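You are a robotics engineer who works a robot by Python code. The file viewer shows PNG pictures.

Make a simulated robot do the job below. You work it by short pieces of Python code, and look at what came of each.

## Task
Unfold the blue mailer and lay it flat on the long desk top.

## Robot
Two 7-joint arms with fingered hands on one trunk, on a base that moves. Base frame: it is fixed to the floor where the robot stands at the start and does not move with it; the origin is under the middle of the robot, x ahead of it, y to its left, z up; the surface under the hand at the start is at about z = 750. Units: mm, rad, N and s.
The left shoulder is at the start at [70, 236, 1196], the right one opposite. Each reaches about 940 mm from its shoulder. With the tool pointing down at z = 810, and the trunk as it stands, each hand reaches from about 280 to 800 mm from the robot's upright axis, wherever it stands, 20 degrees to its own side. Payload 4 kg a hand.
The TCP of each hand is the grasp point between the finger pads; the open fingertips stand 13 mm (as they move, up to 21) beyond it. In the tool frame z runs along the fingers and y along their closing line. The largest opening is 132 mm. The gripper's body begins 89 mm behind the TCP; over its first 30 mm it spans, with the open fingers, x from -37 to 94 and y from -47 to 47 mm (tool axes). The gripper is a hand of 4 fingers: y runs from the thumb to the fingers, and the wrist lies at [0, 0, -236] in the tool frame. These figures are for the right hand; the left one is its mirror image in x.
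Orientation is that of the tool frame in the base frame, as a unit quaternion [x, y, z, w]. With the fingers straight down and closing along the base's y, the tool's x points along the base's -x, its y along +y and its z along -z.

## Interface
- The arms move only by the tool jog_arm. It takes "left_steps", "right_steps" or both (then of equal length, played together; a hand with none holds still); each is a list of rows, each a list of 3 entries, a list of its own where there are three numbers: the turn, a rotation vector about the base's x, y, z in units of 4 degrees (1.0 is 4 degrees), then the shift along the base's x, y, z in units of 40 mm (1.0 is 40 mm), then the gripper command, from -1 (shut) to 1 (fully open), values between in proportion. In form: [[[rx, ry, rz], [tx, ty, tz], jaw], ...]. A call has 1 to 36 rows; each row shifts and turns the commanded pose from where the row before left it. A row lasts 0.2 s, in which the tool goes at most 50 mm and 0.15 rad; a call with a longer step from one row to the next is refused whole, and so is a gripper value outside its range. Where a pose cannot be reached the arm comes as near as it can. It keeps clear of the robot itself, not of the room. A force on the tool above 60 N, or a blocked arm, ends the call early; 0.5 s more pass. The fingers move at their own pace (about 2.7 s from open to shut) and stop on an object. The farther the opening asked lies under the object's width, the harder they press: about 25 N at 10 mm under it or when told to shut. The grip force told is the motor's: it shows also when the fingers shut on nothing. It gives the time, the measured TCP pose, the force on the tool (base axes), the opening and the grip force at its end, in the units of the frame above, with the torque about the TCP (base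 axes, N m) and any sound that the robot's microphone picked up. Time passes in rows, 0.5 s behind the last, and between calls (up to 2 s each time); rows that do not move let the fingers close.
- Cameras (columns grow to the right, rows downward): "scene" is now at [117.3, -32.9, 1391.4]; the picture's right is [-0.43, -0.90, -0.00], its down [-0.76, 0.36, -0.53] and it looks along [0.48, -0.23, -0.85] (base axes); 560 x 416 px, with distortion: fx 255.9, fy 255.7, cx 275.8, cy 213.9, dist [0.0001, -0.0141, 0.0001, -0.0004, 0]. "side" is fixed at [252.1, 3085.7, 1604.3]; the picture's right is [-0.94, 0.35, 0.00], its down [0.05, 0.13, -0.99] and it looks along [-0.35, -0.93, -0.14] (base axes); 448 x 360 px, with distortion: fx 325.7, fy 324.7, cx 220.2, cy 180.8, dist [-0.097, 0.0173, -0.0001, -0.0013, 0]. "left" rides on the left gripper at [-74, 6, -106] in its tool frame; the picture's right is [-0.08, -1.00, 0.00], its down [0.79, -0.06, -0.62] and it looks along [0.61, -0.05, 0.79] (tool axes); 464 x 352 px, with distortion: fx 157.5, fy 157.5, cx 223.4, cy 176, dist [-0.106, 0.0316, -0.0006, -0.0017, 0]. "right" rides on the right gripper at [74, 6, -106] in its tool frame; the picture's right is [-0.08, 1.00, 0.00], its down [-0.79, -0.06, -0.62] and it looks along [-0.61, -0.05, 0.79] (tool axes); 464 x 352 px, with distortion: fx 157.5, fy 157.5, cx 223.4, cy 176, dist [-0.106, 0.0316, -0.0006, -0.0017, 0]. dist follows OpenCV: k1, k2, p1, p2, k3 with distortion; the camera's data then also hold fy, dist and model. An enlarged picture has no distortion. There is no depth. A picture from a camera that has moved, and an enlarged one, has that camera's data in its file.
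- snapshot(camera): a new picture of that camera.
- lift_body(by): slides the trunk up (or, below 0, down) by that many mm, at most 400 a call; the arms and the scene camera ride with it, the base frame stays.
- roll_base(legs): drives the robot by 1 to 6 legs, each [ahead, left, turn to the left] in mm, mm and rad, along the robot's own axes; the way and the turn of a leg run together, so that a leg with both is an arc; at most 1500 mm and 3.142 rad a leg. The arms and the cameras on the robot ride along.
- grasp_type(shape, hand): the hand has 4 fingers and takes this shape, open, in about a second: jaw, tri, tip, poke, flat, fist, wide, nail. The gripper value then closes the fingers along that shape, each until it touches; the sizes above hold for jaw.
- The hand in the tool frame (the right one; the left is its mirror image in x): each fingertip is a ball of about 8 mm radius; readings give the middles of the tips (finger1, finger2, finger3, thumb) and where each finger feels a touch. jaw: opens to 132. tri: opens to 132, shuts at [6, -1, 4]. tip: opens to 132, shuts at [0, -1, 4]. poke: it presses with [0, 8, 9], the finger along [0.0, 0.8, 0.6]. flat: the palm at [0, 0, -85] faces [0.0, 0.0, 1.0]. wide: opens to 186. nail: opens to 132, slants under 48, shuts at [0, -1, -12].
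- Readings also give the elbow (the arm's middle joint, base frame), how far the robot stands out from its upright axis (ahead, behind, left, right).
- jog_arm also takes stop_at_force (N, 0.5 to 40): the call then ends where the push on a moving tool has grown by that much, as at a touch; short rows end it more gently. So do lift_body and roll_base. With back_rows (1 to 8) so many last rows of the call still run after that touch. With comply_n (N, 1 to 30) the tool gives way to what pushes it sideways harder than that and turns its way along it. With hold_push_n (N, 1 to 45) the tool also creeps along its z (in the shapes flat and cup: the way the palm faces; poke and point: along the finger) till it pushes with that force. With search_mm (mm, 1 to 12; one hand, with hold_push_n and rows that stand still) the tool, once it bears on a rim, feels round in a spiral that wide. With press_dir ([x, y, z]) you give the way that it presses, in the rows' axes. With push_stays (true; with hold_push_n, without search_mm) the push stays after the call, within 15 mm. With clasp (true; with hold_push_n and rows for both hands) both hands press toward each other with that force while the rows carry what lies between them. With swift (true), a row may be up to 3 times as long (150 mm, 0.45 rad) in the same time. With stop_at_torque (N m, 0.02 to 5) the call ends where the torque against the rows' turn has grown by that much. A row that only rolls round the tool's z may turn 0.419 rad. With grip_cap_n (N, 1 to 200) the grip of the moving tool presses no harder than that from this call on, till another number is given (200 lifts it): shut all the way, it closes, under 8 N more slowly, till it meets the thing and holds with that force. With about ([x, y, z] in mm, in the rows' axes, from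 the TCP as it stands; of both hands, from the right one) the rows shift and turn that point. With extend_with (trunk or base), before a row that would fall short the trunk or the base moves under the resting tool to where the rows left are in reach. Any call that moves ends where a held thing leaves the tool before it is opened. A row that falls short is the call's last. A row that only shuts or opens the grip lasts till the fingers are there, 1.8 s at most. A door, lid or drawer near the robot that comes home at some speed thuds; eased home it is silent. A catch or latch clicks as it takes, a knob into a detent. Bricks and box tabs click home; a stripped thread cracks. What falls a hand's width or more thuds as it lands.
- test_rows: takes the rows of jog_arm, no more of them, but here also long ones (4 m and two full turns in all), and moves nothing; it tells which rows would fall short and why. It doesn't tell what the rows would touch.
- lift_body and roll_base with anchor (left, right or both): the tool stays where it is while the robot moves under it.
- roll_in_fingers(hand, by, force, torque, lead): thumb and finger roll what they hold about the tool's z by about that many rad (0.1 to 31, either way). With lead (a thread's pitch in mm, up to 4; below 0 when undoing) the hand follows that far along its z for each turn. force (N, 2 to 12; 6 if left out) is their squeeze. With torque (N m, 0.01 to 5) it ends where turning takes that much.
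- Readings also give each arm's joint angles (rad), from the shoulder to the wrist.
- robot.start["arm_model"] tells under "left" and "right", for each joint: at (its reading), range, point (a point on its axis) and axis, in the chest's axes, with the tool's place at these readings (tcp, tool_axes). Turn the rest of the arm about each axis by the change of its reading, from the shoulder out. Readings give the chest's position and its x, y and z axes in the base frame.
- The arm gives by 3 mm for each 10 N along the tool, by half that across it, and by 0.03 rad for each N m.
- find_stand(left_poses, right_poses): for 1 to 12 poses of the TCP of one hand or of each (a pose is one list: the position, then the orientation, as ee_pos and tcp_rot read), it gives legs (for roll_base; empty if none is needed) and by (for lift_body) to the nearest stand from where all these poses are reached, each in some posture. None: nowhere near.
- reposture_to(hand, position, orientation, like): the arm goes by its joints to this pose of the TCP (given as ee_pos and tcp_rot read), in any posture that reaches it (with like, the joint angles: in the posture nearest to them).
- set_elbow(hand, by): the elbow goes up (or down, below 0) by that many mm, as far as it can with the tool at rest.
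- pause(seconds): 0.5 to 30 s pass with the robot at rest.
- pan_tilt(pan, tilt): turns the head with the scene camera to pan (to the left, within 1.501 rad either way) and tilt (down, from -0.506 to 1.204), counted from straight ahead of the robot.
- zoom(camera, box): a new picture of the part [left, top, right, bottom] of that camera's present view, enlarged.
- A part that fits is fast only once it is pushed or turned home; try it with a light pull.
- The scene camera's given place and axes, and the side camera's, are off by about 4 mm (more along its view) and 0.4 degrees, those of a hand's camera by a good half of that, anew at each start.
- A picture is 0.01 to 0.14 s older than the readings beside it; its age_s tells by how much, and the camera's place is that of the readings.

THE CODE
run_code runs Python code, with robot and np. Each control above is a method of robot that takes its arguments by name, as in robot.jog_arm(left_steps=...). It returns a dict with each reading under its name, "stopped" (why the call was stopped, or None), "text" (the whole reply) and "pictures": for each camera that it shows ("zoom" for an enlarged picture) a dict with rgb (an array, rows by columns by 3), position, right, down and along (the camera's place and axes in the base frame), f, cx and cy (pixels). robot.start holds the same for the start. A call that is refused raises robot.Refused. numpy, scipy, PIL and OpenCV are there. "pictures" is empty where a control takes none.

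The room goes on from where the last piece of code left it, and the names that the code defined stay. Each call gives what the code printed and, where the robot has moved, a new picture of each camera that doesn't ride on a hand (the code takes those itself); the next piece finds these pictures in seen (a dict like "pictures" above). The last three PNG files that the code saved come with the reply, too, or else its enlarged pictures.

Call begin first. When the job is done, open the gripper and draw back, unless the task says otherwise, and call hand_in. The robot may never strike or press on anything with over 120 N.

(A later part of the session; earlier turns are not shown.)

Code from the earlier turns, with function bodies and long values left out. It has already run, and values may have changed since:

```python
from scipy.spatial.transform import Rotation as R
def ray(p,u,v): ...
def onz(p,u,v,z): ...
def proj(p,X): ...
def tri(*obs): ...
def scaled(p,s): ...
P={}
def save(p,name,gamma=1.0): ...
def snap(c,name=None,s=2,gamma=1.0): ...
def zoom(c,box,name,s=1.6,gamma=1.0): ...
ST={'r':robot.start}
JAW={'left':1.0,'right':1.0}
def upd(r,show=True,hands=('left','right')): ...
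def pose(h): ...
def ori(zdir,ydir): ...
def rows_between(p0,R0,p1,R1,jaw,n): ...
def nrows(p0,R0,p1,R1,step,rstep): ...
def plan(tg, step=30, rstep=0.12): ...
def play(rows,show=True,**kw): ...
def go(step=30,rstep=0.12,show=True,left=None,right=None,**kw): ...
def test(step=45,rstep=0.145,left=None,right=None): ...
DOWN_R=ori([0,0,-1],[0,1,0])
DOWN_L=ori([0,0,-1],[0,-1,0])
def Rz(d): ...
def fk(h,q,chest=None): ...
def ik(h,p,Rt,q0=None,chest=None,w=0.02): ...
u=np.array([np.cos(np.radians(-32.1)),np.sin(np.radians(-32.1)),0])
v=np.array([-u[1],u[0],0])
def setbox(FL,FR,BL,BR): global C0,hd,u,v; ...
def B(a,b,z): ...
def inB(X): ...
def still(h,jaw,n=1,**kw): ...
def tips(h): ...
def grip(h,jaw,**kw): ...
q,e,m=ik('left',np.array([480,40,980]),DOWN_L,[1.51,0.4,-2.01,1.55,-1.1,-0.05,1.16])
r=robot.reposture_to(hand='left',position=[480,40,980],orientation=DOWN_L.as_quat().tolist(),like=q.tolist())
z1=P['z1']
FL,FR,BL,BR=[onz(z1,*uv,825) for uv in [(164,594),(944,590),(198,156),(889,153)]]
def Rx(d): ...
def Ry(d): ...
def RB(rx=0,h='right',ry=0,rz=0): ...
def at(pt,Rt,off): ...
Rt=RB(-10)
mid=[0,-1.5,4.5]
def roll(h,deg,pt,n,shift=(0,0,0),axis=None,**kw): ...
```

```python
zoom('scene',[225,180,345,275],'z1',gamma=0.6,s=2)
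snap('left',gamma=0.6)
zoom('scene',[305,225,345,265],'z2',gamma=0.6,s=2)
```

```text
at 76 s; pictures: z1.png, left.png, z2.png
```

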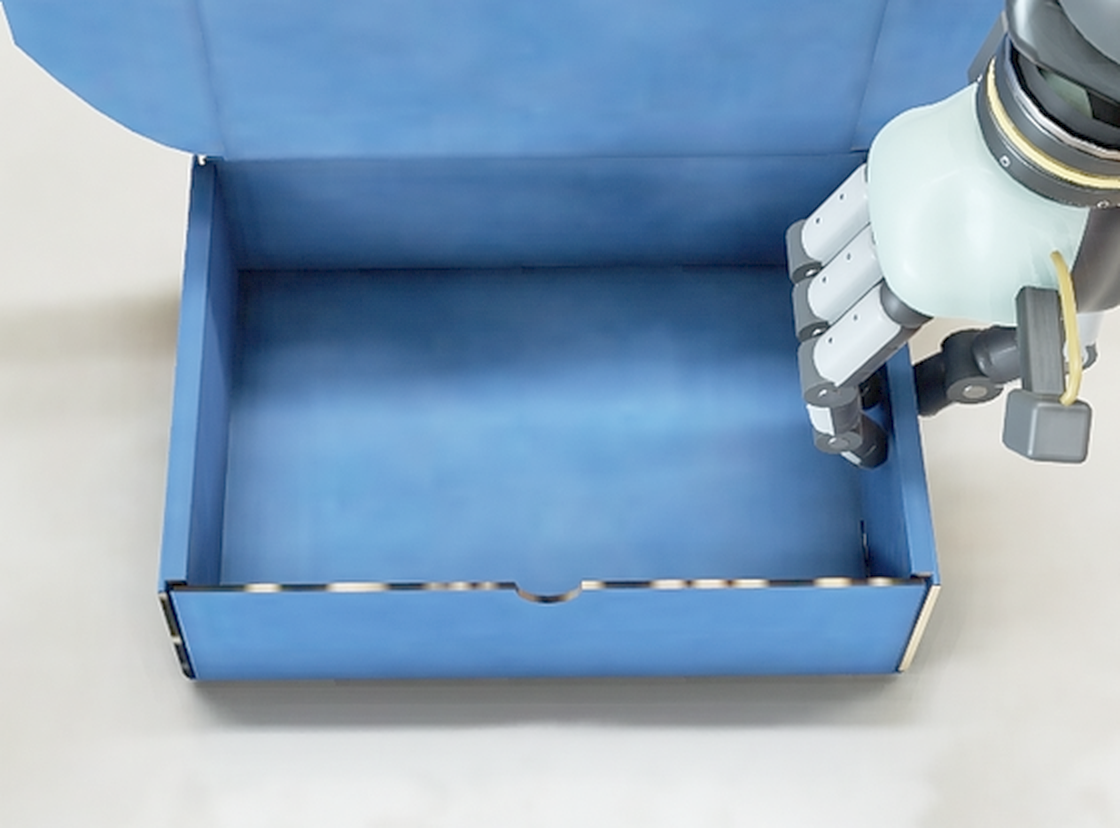

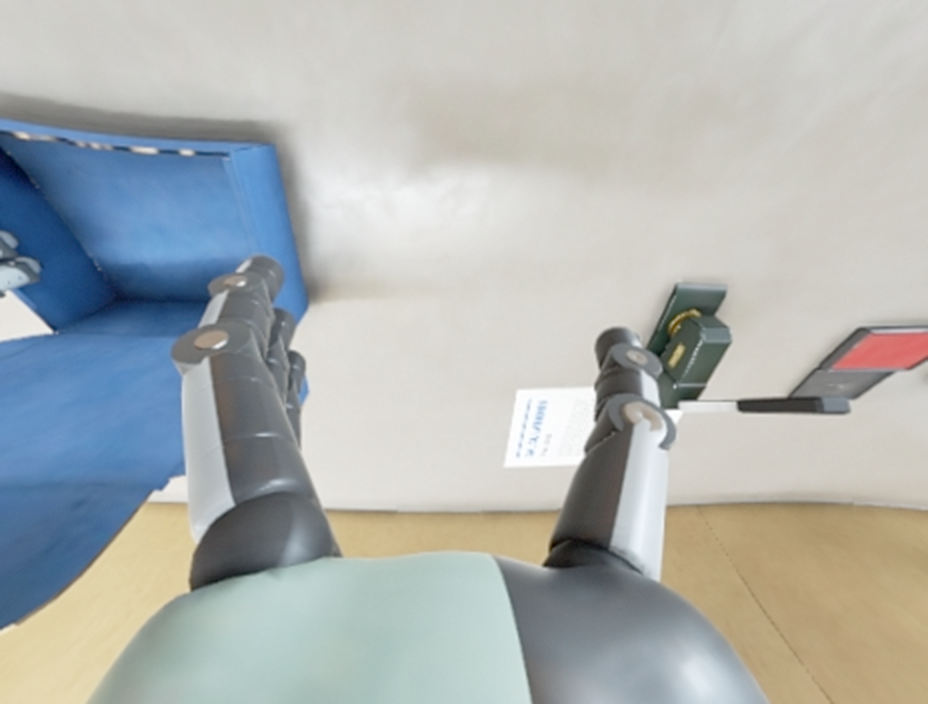

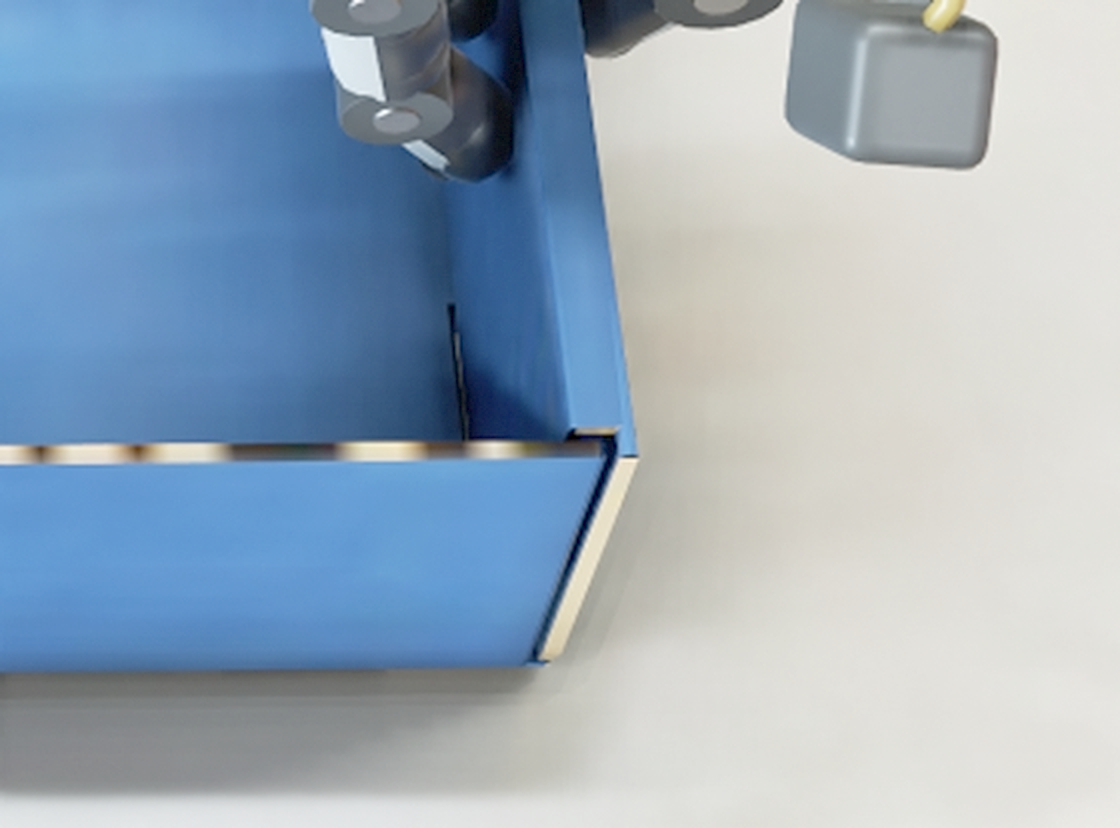

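```python
go(step=20,left=[(B(-15,150,160),RB(0,'left'),-0.9),(B(-15,25,140),None)])
grip('left',-0.9)
go(step=15,left=(B(-15,25,40),RB(0,'left')))
go(step=2,left=(B(-15,25,8),RB(0,'left')),stop_at_force=2)
print(np.array([inB(t) for t in tips('left')]))
r=play({'left':[[[0,0,0],[0,0,0],-0.9]]*6},hold_push_n=12,push_stays=True)
print(np.array([inB(t) for t in tips('left')]))
print(r['text'])
snap('left',gamma=0.6)
```

```text
left [ 503.8 -229.9  890.6] F [ 0.5  0.4 -0.8] M [-0.04, 0.0, 0.02] w 5.4 g 0.0
  right_touch [[22.5, 5.9, 4.7], [0.9, 5.6, 4.9], [-23.0, 6.2, 5.1], [-0.2, -4.2, 4.6]]
left [ 503.9 -229.7  890.7] F [ 0.6 -0.2 -0.2] M [-0.02, 0.01, 0.01] w 5.4 g 0.0
  right_touch [[23.0, 5.7, 4.3], [-0.1, 6.0, 5.5], [-23.6, 5.8, 5.4], [-0.2, -4.0, 4.3]]
left [ 503.8 -227.6  789.7] F [0.4 0.2 0.8] M [-0.01, -0.03, 0.02] w 5.4 g 0.1
  right_touch [[23.1, 6.3, 4.2], [0.1, 6.1, 5.0], [-23.5, 6.3, 4.8], [-0.4, -3.3, 4.1]]
STOPPED: stopped in row 13 (left hand): the force on the tool changed by as much as was asked; the commanded pose now lies on the row's line, as far along as the tool got
left [ 504.7 -227.5  767.8] F [ 0.3 -0.4  0.5] M [0.02, 0.01, 0.02] w 5.4 g 0.1
  right_touch [[23.4, 5.2, 4.4], [0.2, 6.1, 4.5], [-23.2, 6.5, 3.9], [0.3, -3.5, 3.7]]
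[[-36.8  14.9  11.9]
 [-15.   14.6  12.1]
 [  8.8  14.5  12.4]
 [-14.8  39.2  14.2]]
left [ 503.9 -228.3  767.9] F [-2.8  2.4 11.7] M [0.13, 0.04, 0.03] w 7.0 g 0.2
  left_touch [[-23.5, 9.1, 13.5], [-0.5, 9.3, 13.5], [23.0, 9.0, 14.0], [0.0, -15.2, 14.2]]
  right_touch [[23.0, 4.3, 4.7], [-0.1, 4.9, 4.3], [-22.9, 4.6, 4.3], [-0.5, -5.1, 5.5]]
[[-39.1  14.4  12.7]
 [-15.6  14.4  13.1]
 [  8.2  14.5  12.6]
 [-15.7  38.3  14.6]]
clock: 87.2
left_ee_pos: [503.9, -228.3, 767.9]
left_tcp_rot: [1.0, 0.003, 0.0, -0.002]
left_contact_force: [-2.8, 2.4, 11.7]
left_mean force: [-2.15, 1.22, 10.55]
left_still pressing with: 12
left_moment: [0.13, 0.04, 0.03]
left_gripper_width: 7.0
left_gripper_force: 0.2
left_shape: jaw
left_fingertips: [[-23.6, 10.8, 5.2], [-0.1, 10.8, 4.8], [23.7, 10.7, 5.3], [-0.2, -13.2, 3.4]]
left_touch: [[-23.5, 9.1, 13.5], [-0.5, 9.3, 13.5], [23.0, 9.0, 14.0], [0.0, -15.2, 14.2]]
left_joint angles: [1.491, 0.03, -2.161, 1.365, -0.977, 0.031, 1.375]
left_elbow: [417.1, -8.8, 1241.8]
right_ee_pos: [515.6, -373.9, 815.3]
right_tcp_rot: [-0.004, 0.996, 0.086, -0.002]
right_contact_force: [0.8, -1.3, -3.6]
right_mean force: [0.96, -0.3, -3.64]
right_moment: [-0.12, 0.02, 0.03]
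right_gripper_width: 5.1
right_gripper_force: 15.2
right_shape: jaw
right_fingertips: [[23.2, 11.0, 5.1], [0.0, 11.2, 5.4], [-23.2, 11.2, 5.3], [0.2, -10.2, 3.7]]
right_touch: [[23.0, 4.3, 4.7], [-0.1, 4.9, 4.3], [-22.9, 4.6, 4.3], [-0.5, -5.1, 5.5]]
right_joint angles: [1.607, 0.557, -2.159, 1.686, -0.846, 0.045, 1.107]
right_elbow: [379.6, -626.0, 1276.4]
left joints allow a turn about the tool's z of: [4.538, -1.92]
trunk travel left (down, up): [-764.0, 176.0]
robot x, y, heading: [2.1, -227.0, 0.002]
stands out: [567.0, 288.0, 306.0, 481.0]
chest position: [4.1, -230.3, 1285.6]
chest axes: [[1.0, 0.0018, -0.0033], [-0.0018, 1.0, 0.0009], [0.0033, -0.0008, 1.0]]
head pan, tilt: [-0.002, 1.002]
at 87 s; pictures: scene, side, left.png
```

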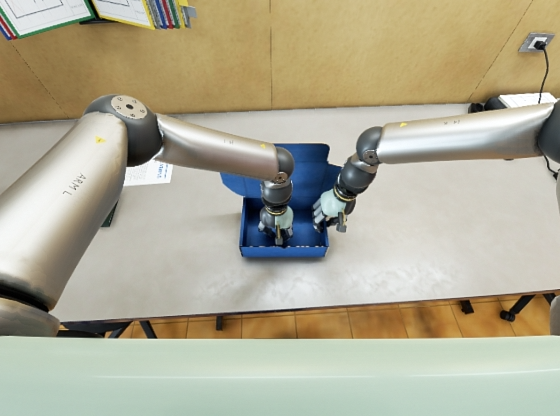

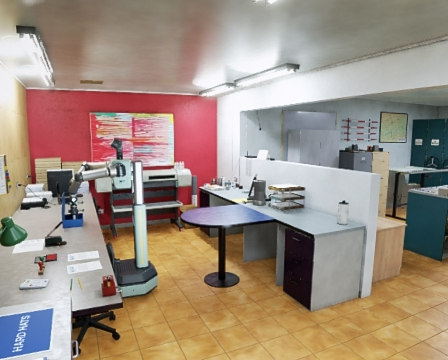

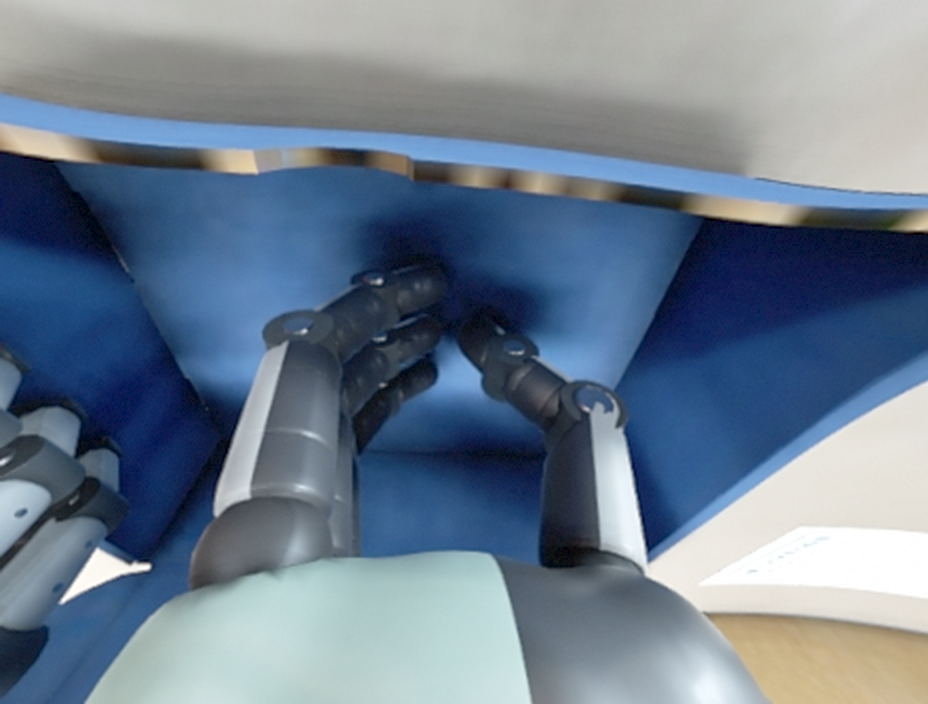

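```python
def rel(h,d,n=1,rot=(0,0,0),jaw=None,hold=0,**kw):
    j=JAW[h] if jaw is None else jaw
    rows=[[(np.array(rot,float)/n/4).tolist(),(np.array(d,float)/n/40).tolist(),j]]*n+[[[0,0,0],[0,0,0],j]]*hold
    return play({h:rows},**kw)
def rep(r,h='right'):
    snd=[l for l in r['text'].split('\n') if 'sound' in l or 'heard' in l or 'click' in l]
    print(inB(r[h+'_ee_pos']),'F',r.get(h+'_mean force',r[h+'_contact_force']),'M',r[h+'_moment'],'w',r[h+'_gripper_width'],r['stopped'] or '',snd or '')
zoom('right',[175,35,275,135],'z1',gamma=0.5)
for k in range(4):
    r=rel('right',[0,0,1.2],2,hold=3,show=False); rep(r)
print(np.array([inB(t) for t in tips('right')]))
zoom('right',[175,35,275,135],'z2',gamma=0.5)
zoom('left',[0,70,130,290],'z3',gamma=0.45,s=2.2)
```

```text
[  -5.8 -120.5   66. ] F [0.99, -0.85, -4.83] M [-0.12, 0.02, -0.03] w 4.8  
[  -5.6 -119.9   65.8] F [1.16, -0.75, -5.66] M [-0.12, -0.01, 0.03] w 4.8  
[  -6.2 -121.4   67.2] F [0.88, 0.19, -6.21] M [-0.08, -0.01, -0.03] w 4.7  
[  -5.7 -120.5   70. ] F [0.94, 1.39, -6.42] M [-0.08, 0.01, 0.02] w 4.7  
[[ -28.9 -108.9   66.9]
 [  -5.7 -108.6   66.6]
 [  17.5 -108.5   66.6]
 [  -6.1 -132.1   63.8]]
at 92 s; pictures: scene, side, z1.png, z2.png, z3.png
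```

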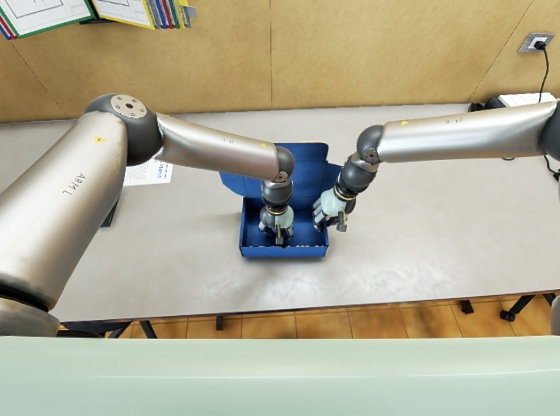

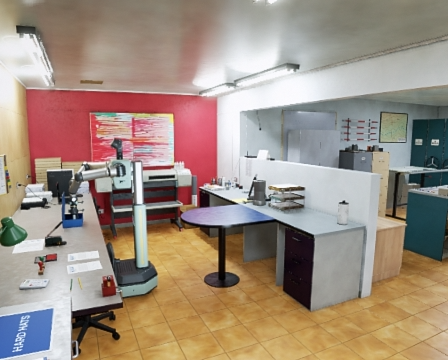

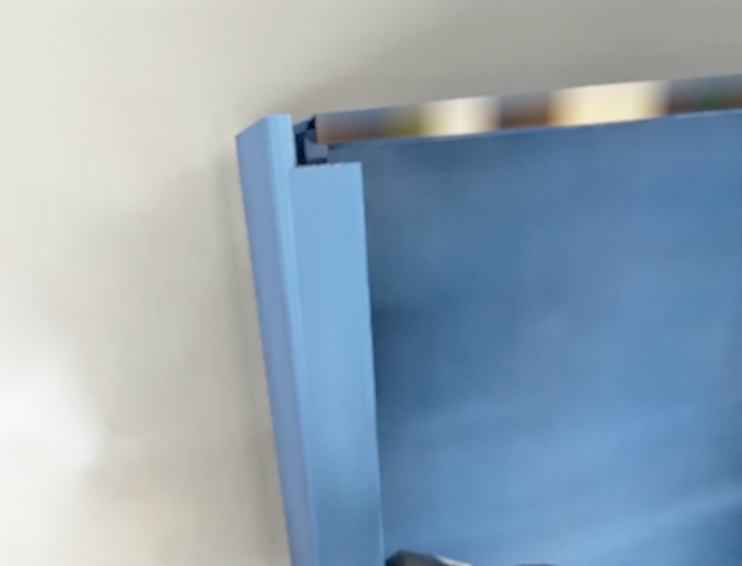

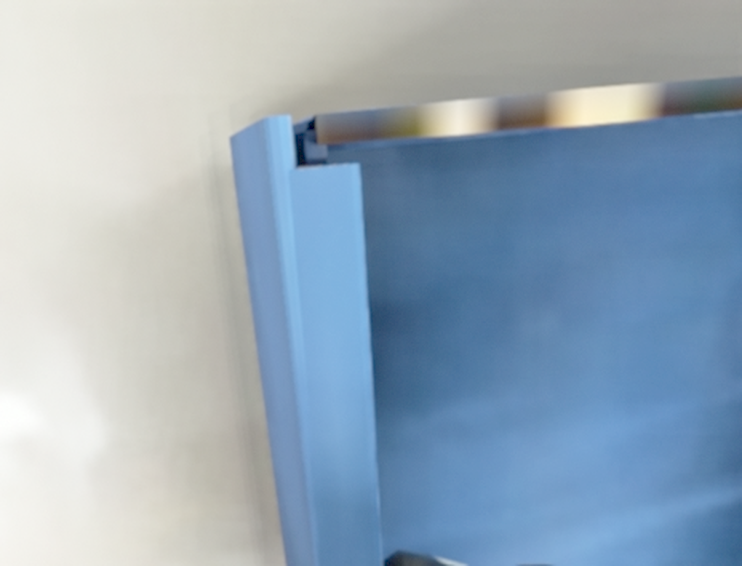

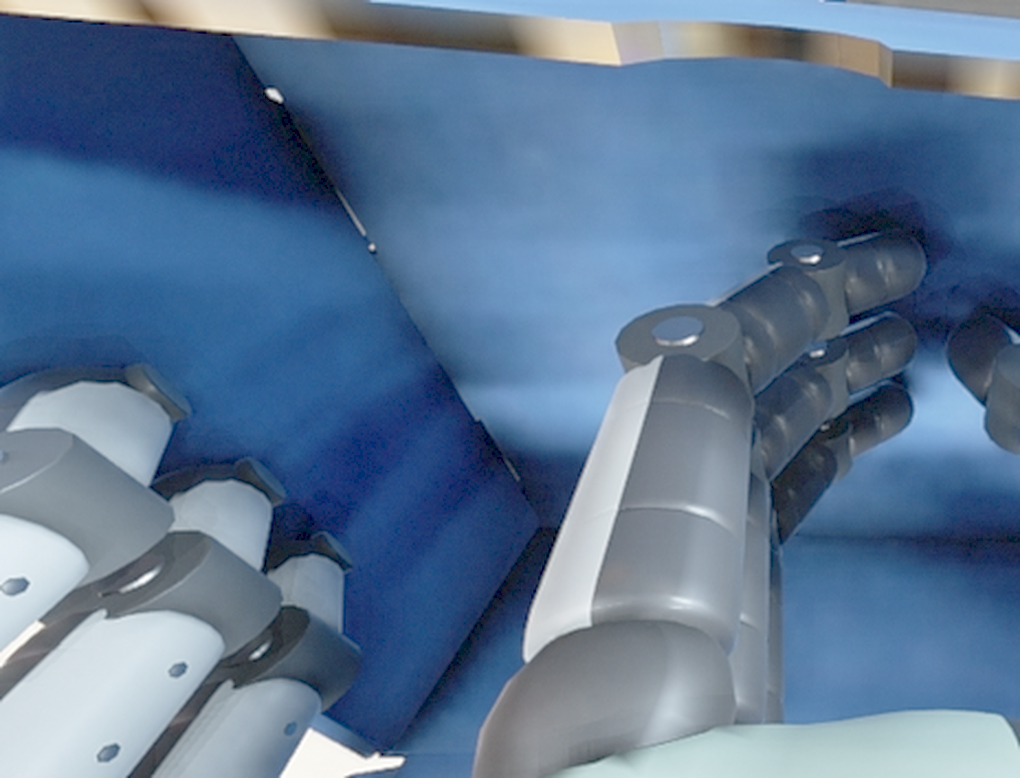

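```python
r=rel('right',[0,0,-5],3,hold=3,show=False); rep(r)
grip('right',-0.5)
def hold_floor(h,a,b,F,Rt=None,jaw=-0.9):
    Rt=Rt or RB(0,h)
    p,_=pose(h)
    if p[2]<785: go(step=8,show=False,**{h:([p[0],p[1],785],None,jaw)})
    go(step=15,show=False,**{h:(B(a,b,32),Rt,jaw)})
    go(step=2,show=False,stop_at_force=2,**{h:(B(a,b,8),Rt)})
    r=play({h:[[[0,0,0],[0,0,0],jaw]]*6},show=False,hold_push_n=F,push_stays=True); rep(r,h)
Rt=RB(-5)
go(step=10,rstep=0.08,right=(at(B(-5,-121,62),Rt,mid),Rt))
hold_floor('left',-15,10,28)
grip('right',-1,grip_cap_n=200)
print(np.array([inB(t) for t in tips('right')]))
zoom('scene',[305,225,345,265],'z1',gamma=0.6,s=1.5)
for k in range(3):
    th=tips('right')[3]
    r=roll('right',8,th+v*7,4,shift=(0,0,0.5),show=False); r=still('right',-1,3,show=False); rep(r)
    print(np.array([inB(t) for t in tips('right')])[[1,3]].ravel())
zoom('scene',[305,225,345,265],'z2',gamma=0.6,s=1.5)
zoom('left',[0,70,130,290],'z3',gamma=0.45,s=2.2)
```

```text
[  -5.8 -121.2   66.1] F [1.41, -1.21, -1.15] M [-0.08, 0.01, 0.01] w 4.8  
right [ 515.2 -373.   815.7] F [-0.2 -0.4  0. ] M [0.0, 0.02, -0.01] w 32.2 g 0.0
  left_touch [[-24.0, 8.9, 14.2], [-0.5, 10.8, 14.2], None, [-0.2, -15.3, 14.7]]
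right [ 515.6 -372.7  815.8] F [-0.5  0.3  0.1] M [-0.01, 0.02, 0.01] w 32.2 g 0.0
  left_touch [[-23.1, 9.9, 14.6], None, None, [0.2, -15.0, 14.0]]
[-14.8   5.9  14.3] F [-3.02, 0.27, 21.15] M [-0.05, 0.06, 0.0] w 8.0  
right [ 514.3 -372.8  817.2] F [ 0.2  0.5 -0.1] M [0.08, 0.0, -0.05] w 5.4 g 24.5
  left_touch [[-23.7, 4.3, 12.4], [-1.2, 4.3, 9.2], [21.9, 4.7, 11.5], [-1.1, -6.1, 11.0]]
  right_touch [[22.8, 3.4, 6.3], [-0.3, 4.5, 6.2], [-23.0, 4.3, 5.2], [0.2, -6.7, 2.8]]
[[ -28.9 -109.6   62.1]
 [  -5.9 -110.8   60.9]
 [  17.3 -109.8   62.1]
 [  -5.8 -131.8   65.1]]
[  -6.9 -119.8   67. ] F [0.63, -1.67, -3.22] M [-0.01, -0.05, -0.04] w 5.4  
[  -6.7 -109.8   62.    -6.7 -131.8   63.2]
[  -6.1 -122.    67.2] F [-0.44, -0.88, -6.68] M [-0.15, -0.02, 0.02] w 5.2  
[  -5.8 -111.4   63.6   -5.7 -132.7   62. ]
[  -5.3 -121.1   68. ] F [-0.73, -2.24, -6.65] M [-0.25, -0.01, -0.04] w 4.5  
[  -5.1 -110.1   65.9   -6.  -130.8   62. ]
at 112 s; pictures: scene, side, z1.png, z2.png, z3.png
```

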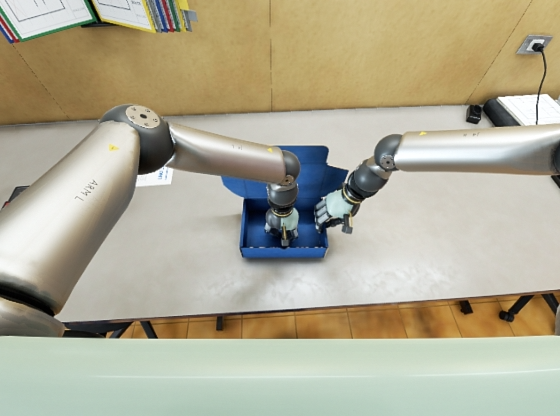

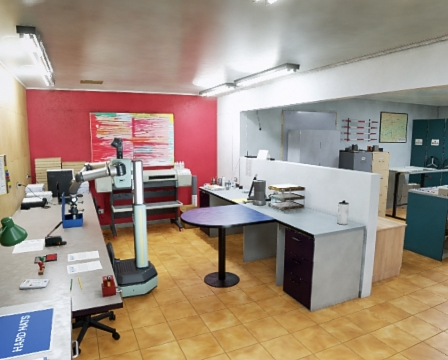

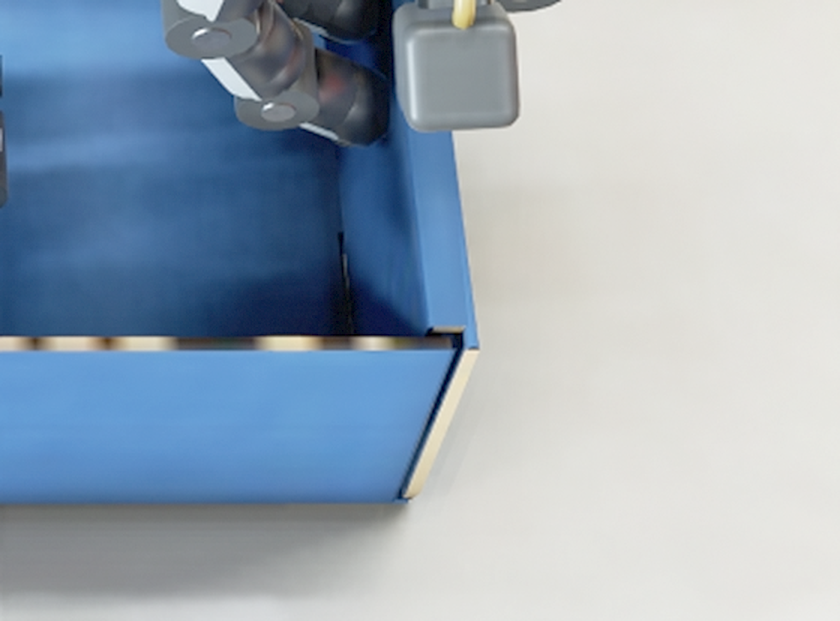

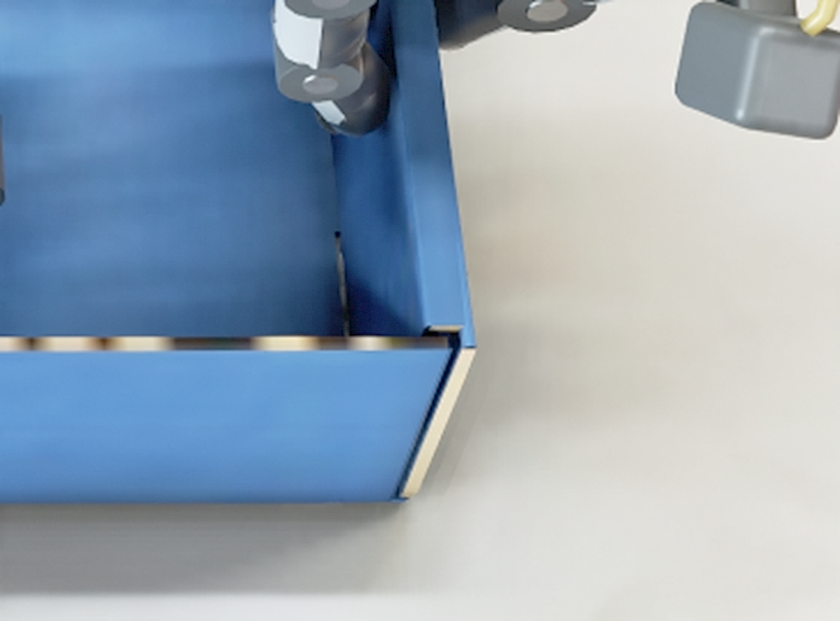

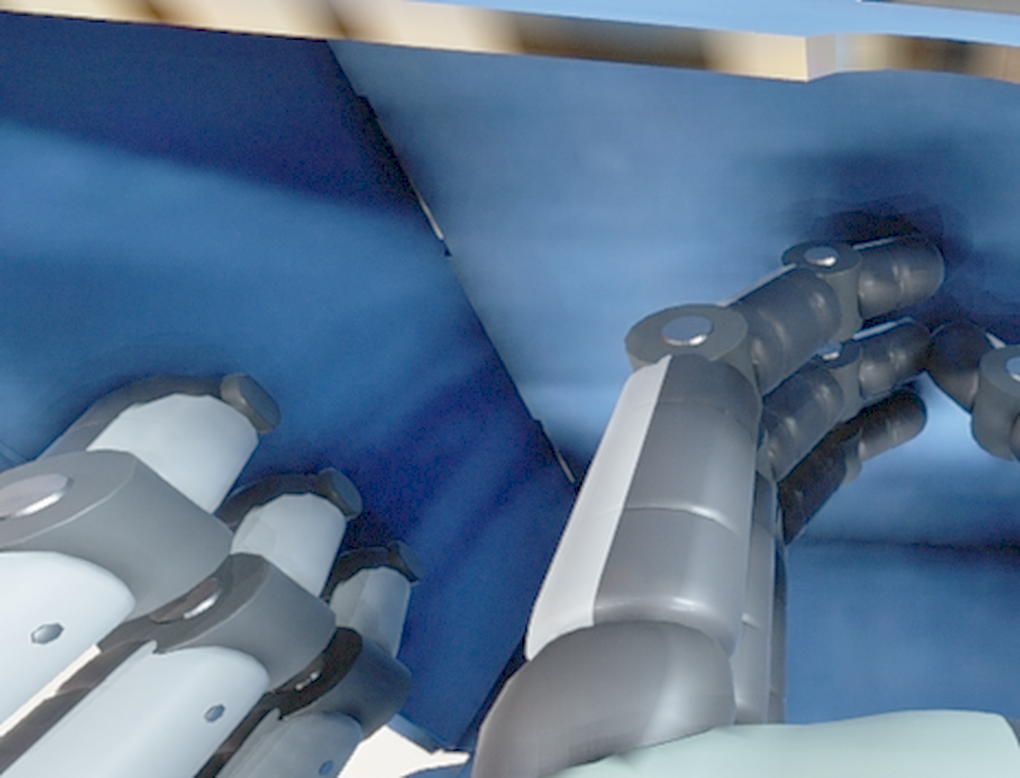

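```python
for k in range(5):
    r=rel('right',[0,0,1.2],2,hold=3,show=False); rep(r); print('   L',r.get('left_mean force'),np.array([inB(t) for t in tips('right')])[[1,3]].ravel())
zoom('scene',[305,225,345,265],'z2',gamma=0.6,s=1.5)
zoom('left',[0,70,130,290],'z3',gamma=0.45,s=2.2)
```

```text
[  -5.1 -121.    68.2] F [-0.11, -1.22, -9.17] M [-0.22, -0.02, -0.07] w 4.3  
   L [-2.93, -1.28, 28.09] [  -4.8 -110.    66.1   -5.8 -130.7   62.2]
[  -5.  -121.9   68.1] F [0.02, -0.81, -11.43] M [-0.21, -0.02, 0.01] w 4.3  
   L [-3.06, -1.07, 27.58] [  -4.7 -110.9   66.    -5.1 -132.4   61. ]
[  -5.1 -121.9   70.7] F [2.18, 0.95, -15.14] M [-0.23, -0.05, 0.01] w 4.4  
   L [-3.93, -1.06, 28.93] [  -4.8 -110.9   68.6   -5.2 -132.4   63.6]
[  -5.2 -120.5   69.2] F [2.6, 0.7, -15.88] M [-0.21, -0.04, -0.04] w 4.4  
   L [-4.03, -1.03, 29.58] [  -4.9 -109.5   67.1   -5.3 -131.    62.1]
[  -5.6 -120.9   71. ] F [1.41, 1.83, -16.31] M [-0.21, -0.03, -0.06] w 4.3  
   L [-4.03, -1.48, 29.04] [  -5.3 -109.9   68.9   -5.7 -131.4   63.9]
at 118 s; pictures: scene, side, z2.png, z3.png
```

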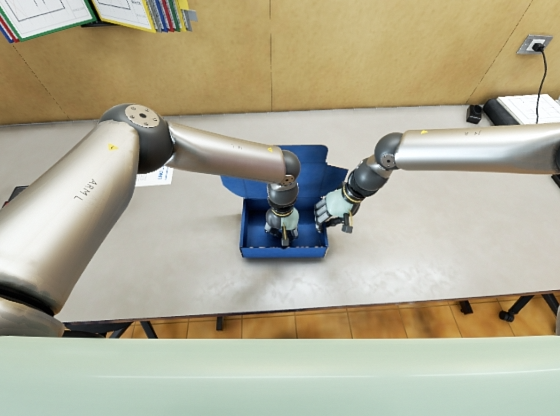

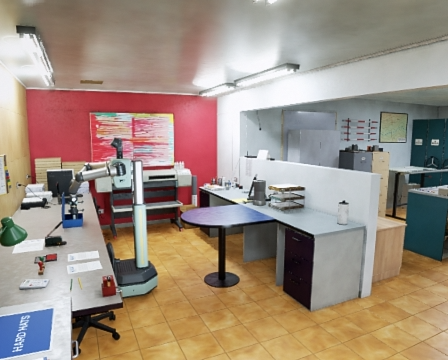

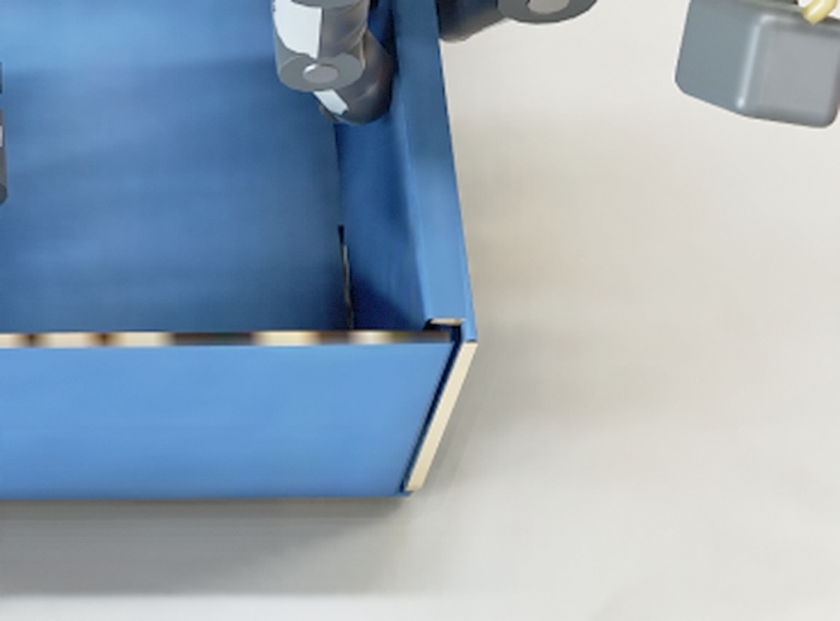

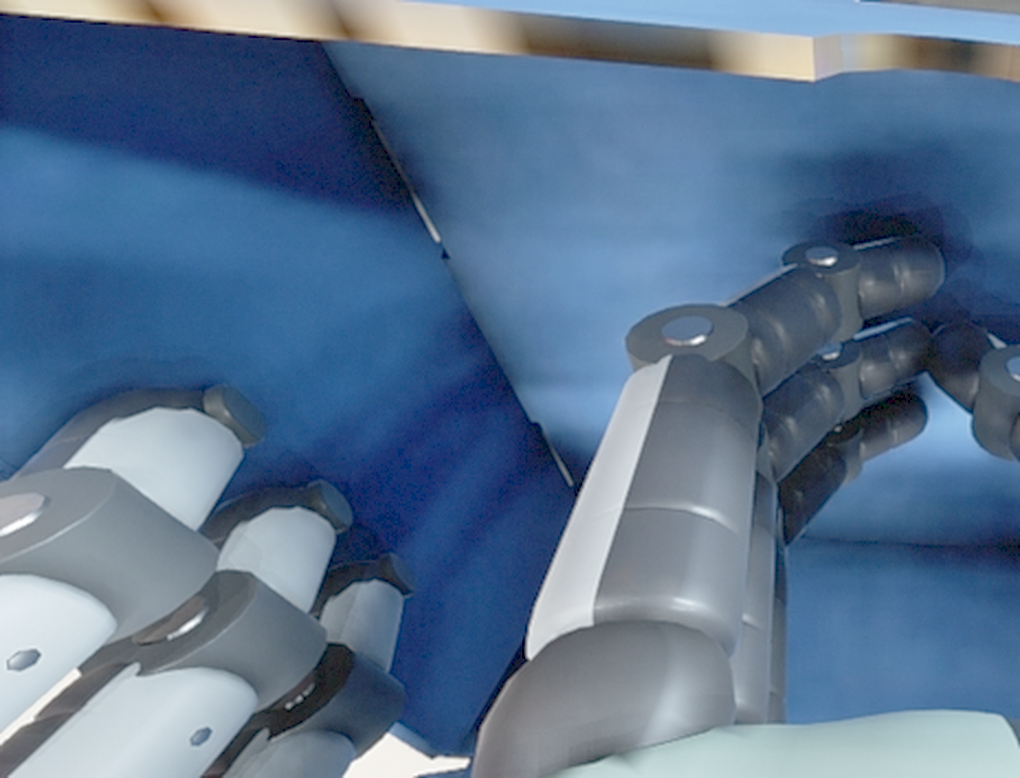

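```python
r=rel('right',[0,0,-6],3,hold=3,show=False); rep(r)
grip('right',-0.5)
Rt=RB(0)
go(step=10,rstep=0.08,right=(at(B(-5,-121,66),Rt,mid),Rt))
zoom('scene',[305,225,345,265],'z1',gamma=0.6,s=1.5)
grip('right',-1,grip_cap_n=8)
print(np.array([inB(t) for t in tips('right')]))
for k in range(6):
    r=rel('right',-v*1.0,2,hold=3,show=False); rep(r); print('   L',r.get('left_mean force'),np.array([inB(t) for t in tips('right')])[[1,3]].ravel())
    if r['right_mean force'][1]>8: break
zoom('scene',[305,225,345,265],'z2',gamma=0.6,s=1.5)
zoom('right',[175,35,275,135],'z3',gamma=0.5)
```

```text
[  -5.1 -121.3   69.4] F [1.51, 1.12, -5.58] M [-0.2, -0.08, 0.0] w 4.4  
right [ 515.3 -374.6  819.1] F [-0.5  0.1  0.4] M [-0.03, -0.01, 0.01] w 32.0 g 0.0
  left_touch [[-23.6, 5.1, 11.8], [-1.1, 4.2, 9.3], [21.9, 5.1, 12.0], [-0.5, -5.5, 9.8]]
right [ 514.5 -371.4  822.1] F [-0.5 -0.8 -0.1] M [-0.01, -0.01, 0.02] w 32.0 g 0.1
  left_touch [[-23.6, 5.0, 12.0], [-1.0, 4.1, 8.8], [21.7, 4.4, 12.4], [-1.1, -6.4, 9.9]]
right [ 514.7 -371.4  822. ] F [0.1 1.3 0.9] M [0.04, 0.02, -0.02] w 5.0 g 8.2
  left_touch [[-23.8, 4.1, 12.9], [-1.0, 4.5, 8.9], [22.4, 4.4, 12.0], [-0.8, -6.4, 10.1]]
  right_touch [[22.8, 2.8, 4.9], [0.0, 4.7, 5.3], [-22.8, 4.2, 5.0], [0.9, -5.8, 4.3]]
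[[ -29.  -108.2   66. ]
 [  -5.1 -107.2   66.8]
 [  17.9 -107.2   66.5]
 [  -5.5 -130.5   67.7]]
[  -5.6 -118.2   71.9] F [-0.15, 1.87, 0.27] M [0.02, 0.02, -0.04] w 5.0  
   L [-2.24, -2.36, 26.66] [  -5.1 -107.4   66.7   -5.5 -130.7   67.6]
[  -5.5 -118.5   71.9] F [-0.26, 3.55, -0.04] M [0.01, 0.03, -0.01] w 5.2  
   L [-2.16, -2.59, 26.15] [  -5.  -107.7   66.7   -5.4 -131.    67.6]
[  -5.6 -120.2   71.8] F [-0.43, 4.72, 0.27] M [0.07, 0.0, -0.06] w 5.2  
   L [-2.37, -2.49, 26.52] [  -5.1 -109.4   66.6   -6.1 -132.5   68.5]
[  -5.6 -120.5   71.9] F [-0.61, 5.62, -0.01] M [0.06, 0.02, -0.06] w 5.2  
   L [-2.49, -2.75, 26.57] [  -5.1 -109.7   66.7   -6.1 -132.8   68.6]
[  -6.7 -121.5   72.7] F [0.2, 7.29, -0.1] M [0.09, -0.01, -0.07] w 5.8  
   L [-2.68, -2.78, 26.64] [  -6.9 -109.8   66.8   -7.2 -133.8   69.4]
[  -6.7 -121.8   72.4] F [-0.73, 8.94, -0.01] M [0.04, 0.0, -0.03] w 6.2  
   L [-2.27, -3.04, 26.49] [  -7.  -110.1   66.5   -7.1 -134.1   69.1]
at 133 s; pictures: scene, side, z1.png, z2.png, z3.png
```

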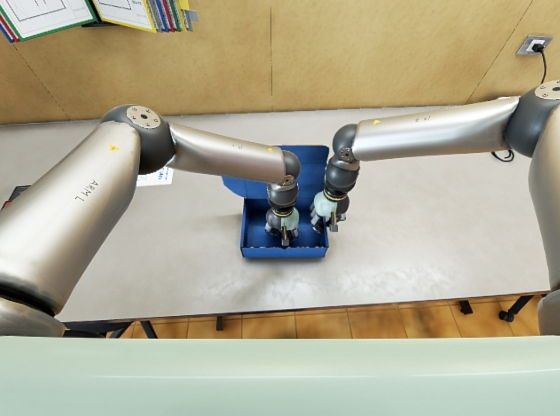

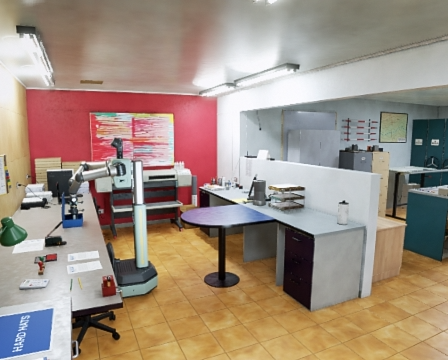

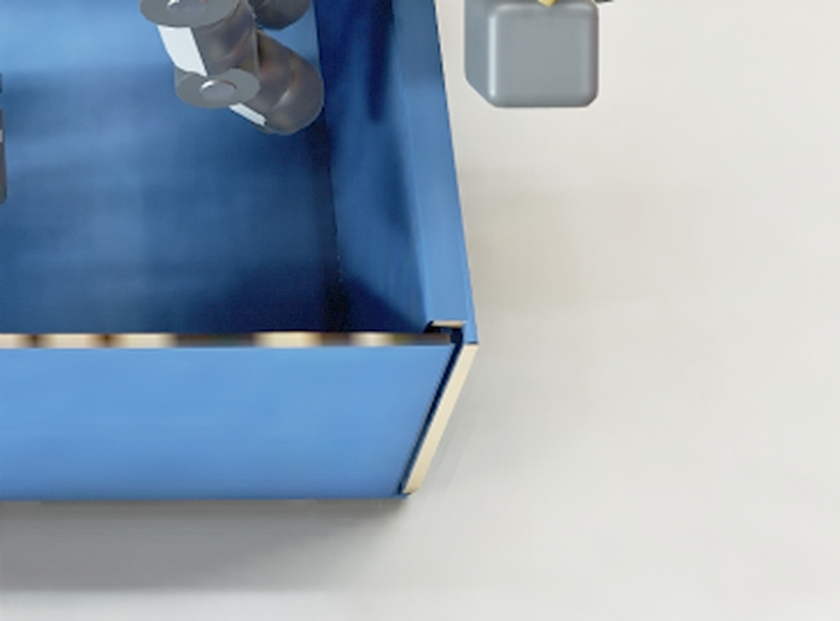

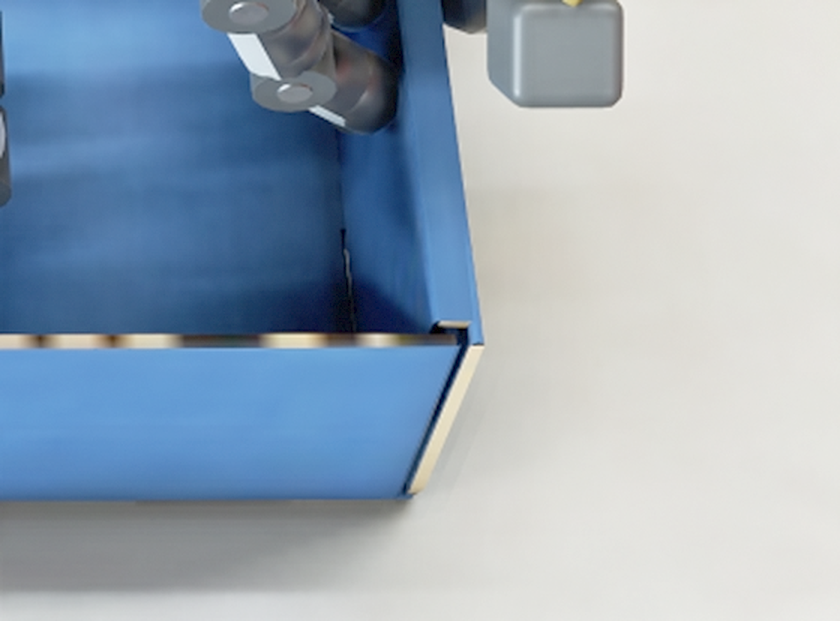

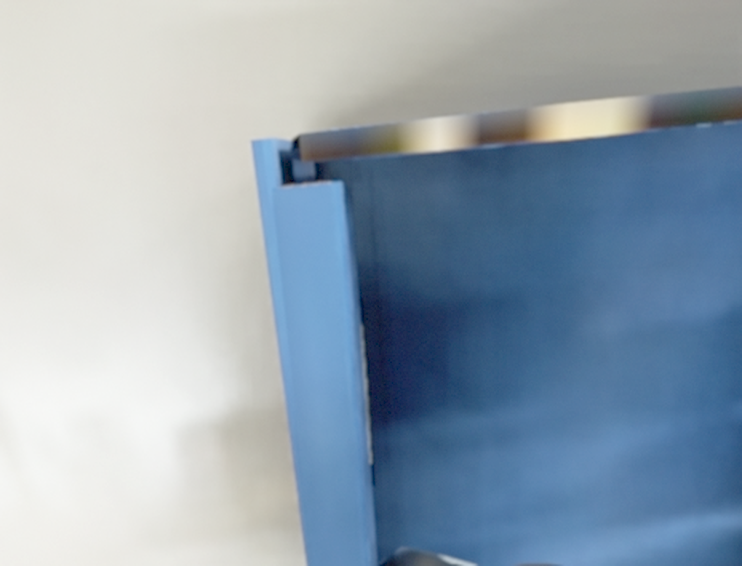

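```python
r=rel('right',v*4,2,show=False)
grip('right',-0.5)
go(step=15,right=(B(-5,-121,120),RB(0)))
hold_floor('left',-5,48,28)
grip('right',-0.9,grip_cap_n=200)
go(step=15,right=[(B(-40,-62,120),RB(0)),(B(-40,-62,70),RB(0))])
zoom('scene',[230,215,340,270],'z1',gamma=0.6,s=2)
r=go(step=2,right=(B(-62,-62,70),RB(0)),stop_at_force=2)
print(np.array([inB(t) for t in tips('right')]))
for k in range(6):
    r=rel('right',-u*1.5,2,hold=3,show=False); rep(r); print('   L',r.get('left_mean force'),np.array([inB(t) for t in tips('right')])[[0,3]].ravel())
    if r['right_mean force'][0]>7: break
zoom('scene',[230,215,340,270],'z2',gamma=0.6,s=2)
snap('right',gamma=0.6)
```

```text
right [ 513.4 -374.9  821.4] F [ 0.5 -0.1 -1. ] M [0.0, -0.01, 0.01] w 33.1 g 0.0
  left_touch [[-24.1, 5.3, 12.4], [-1.2, 3.8, 9.3], [22.0, 5.3, 11.6], [-1.5, -6.5, 9.6]]
right [ 516.2 -375.2  871.2] F [-0.3  0.3 -1.1] M [-0.01, 0.0, 0.02] w 33.1 g 0.1
  left_touch [[-24.5, 5.1, 11.6], [-1.0, 4.4, 10.2], [22.6, 4.5, 12.0], [-1.1, -5.7, 10.5]]
[-5.1 47.  16.7] F [-4.13, 2.14, 23.62] M [0.24, 0.06, 0.04] w 6.9  
right [ 517.4 -374.1  869.6] F [-0.3  0.2  0.3] M [-0.02, 0.06, -0.01] w 6.4 g 0.1
  left_touch [[-24.6, 10.1, 14.3], [-1.0, 9.9, 14.0], [22.6, 9.8, 14.0], [-0.9, -14.9, 14.2]]
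right [ 479.2 -315.8  819. ] F [-0.6  0.   0. ] M [0.02, -0.02, 0.02] w 6.4 g 0.0
  left_touch [[-23.0, 10.5, 14.0], [-0.2, 10.4, 16.1], None, [-0.5, -15.5, 14.2]]
STOPPED: stopped in row 11 (right hand): the force on the tool changed by as much as was asked; the commanded pose now lies on the row's line, as far along as the tool got
right [ 461.1 -315.4  821.2] F [1.8 0.4 1. ] M [0.01, -0.03, -0.06] w 6.3 g 0.0
  left_touch [[-23.2, 10.8, 13.5], [0.5, 9.6, 13.9], [22.6, 10.0, 13.8], [-1.8, -14.3, 14.7]]
  right_touch [[29.7, 14.3, 3.1], None, None, None]
[[-81.8 -51.3  66.8]
 [-59.3 -50.5  65.1]
 [-35.5 -50.3  66.5]
 [-59.1 -73.2  67.7]]
[-59.1 -62.   71.3] F [2.54, 0.53, -0.06] M [0.03, 0.03, -0.06] w 6.4  
   L [-4.68, 0.95, 27.86] [-82.1 -51.6  66.9 -59.4 -73.5  67.8]
[-60.5 -63.5  70.7] F [4.92, -0.07, -0.03] M [-0.01, 0.01, -0.06] w 6.5  
   L [-4.63, 1.83, 28.36] [-83.4 -51.   65.8 -60.8 -75.   67.2]
[-61.  -63.1  70.2] F [6.9, 0.42, -0.06] M [0.04, -0.04, -0.08] w 6.2  
   L [-5.17, 1.97, 28.74] [-84.8 -51.2  65.1 -61.4 -74.6  66.7]
[-60.8 -62.9  71.5] F [8.51, 0.26, 0.62] M [0.01, -0.08, -0.11] w 6.1  
   L [-5.08, 1.79, 29.23] [-84.9 -51.9  64.5 -61.2 -74.4  68. ]
at 157 s; pictures: scene, side, z1.png, z2.png, right.png
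```

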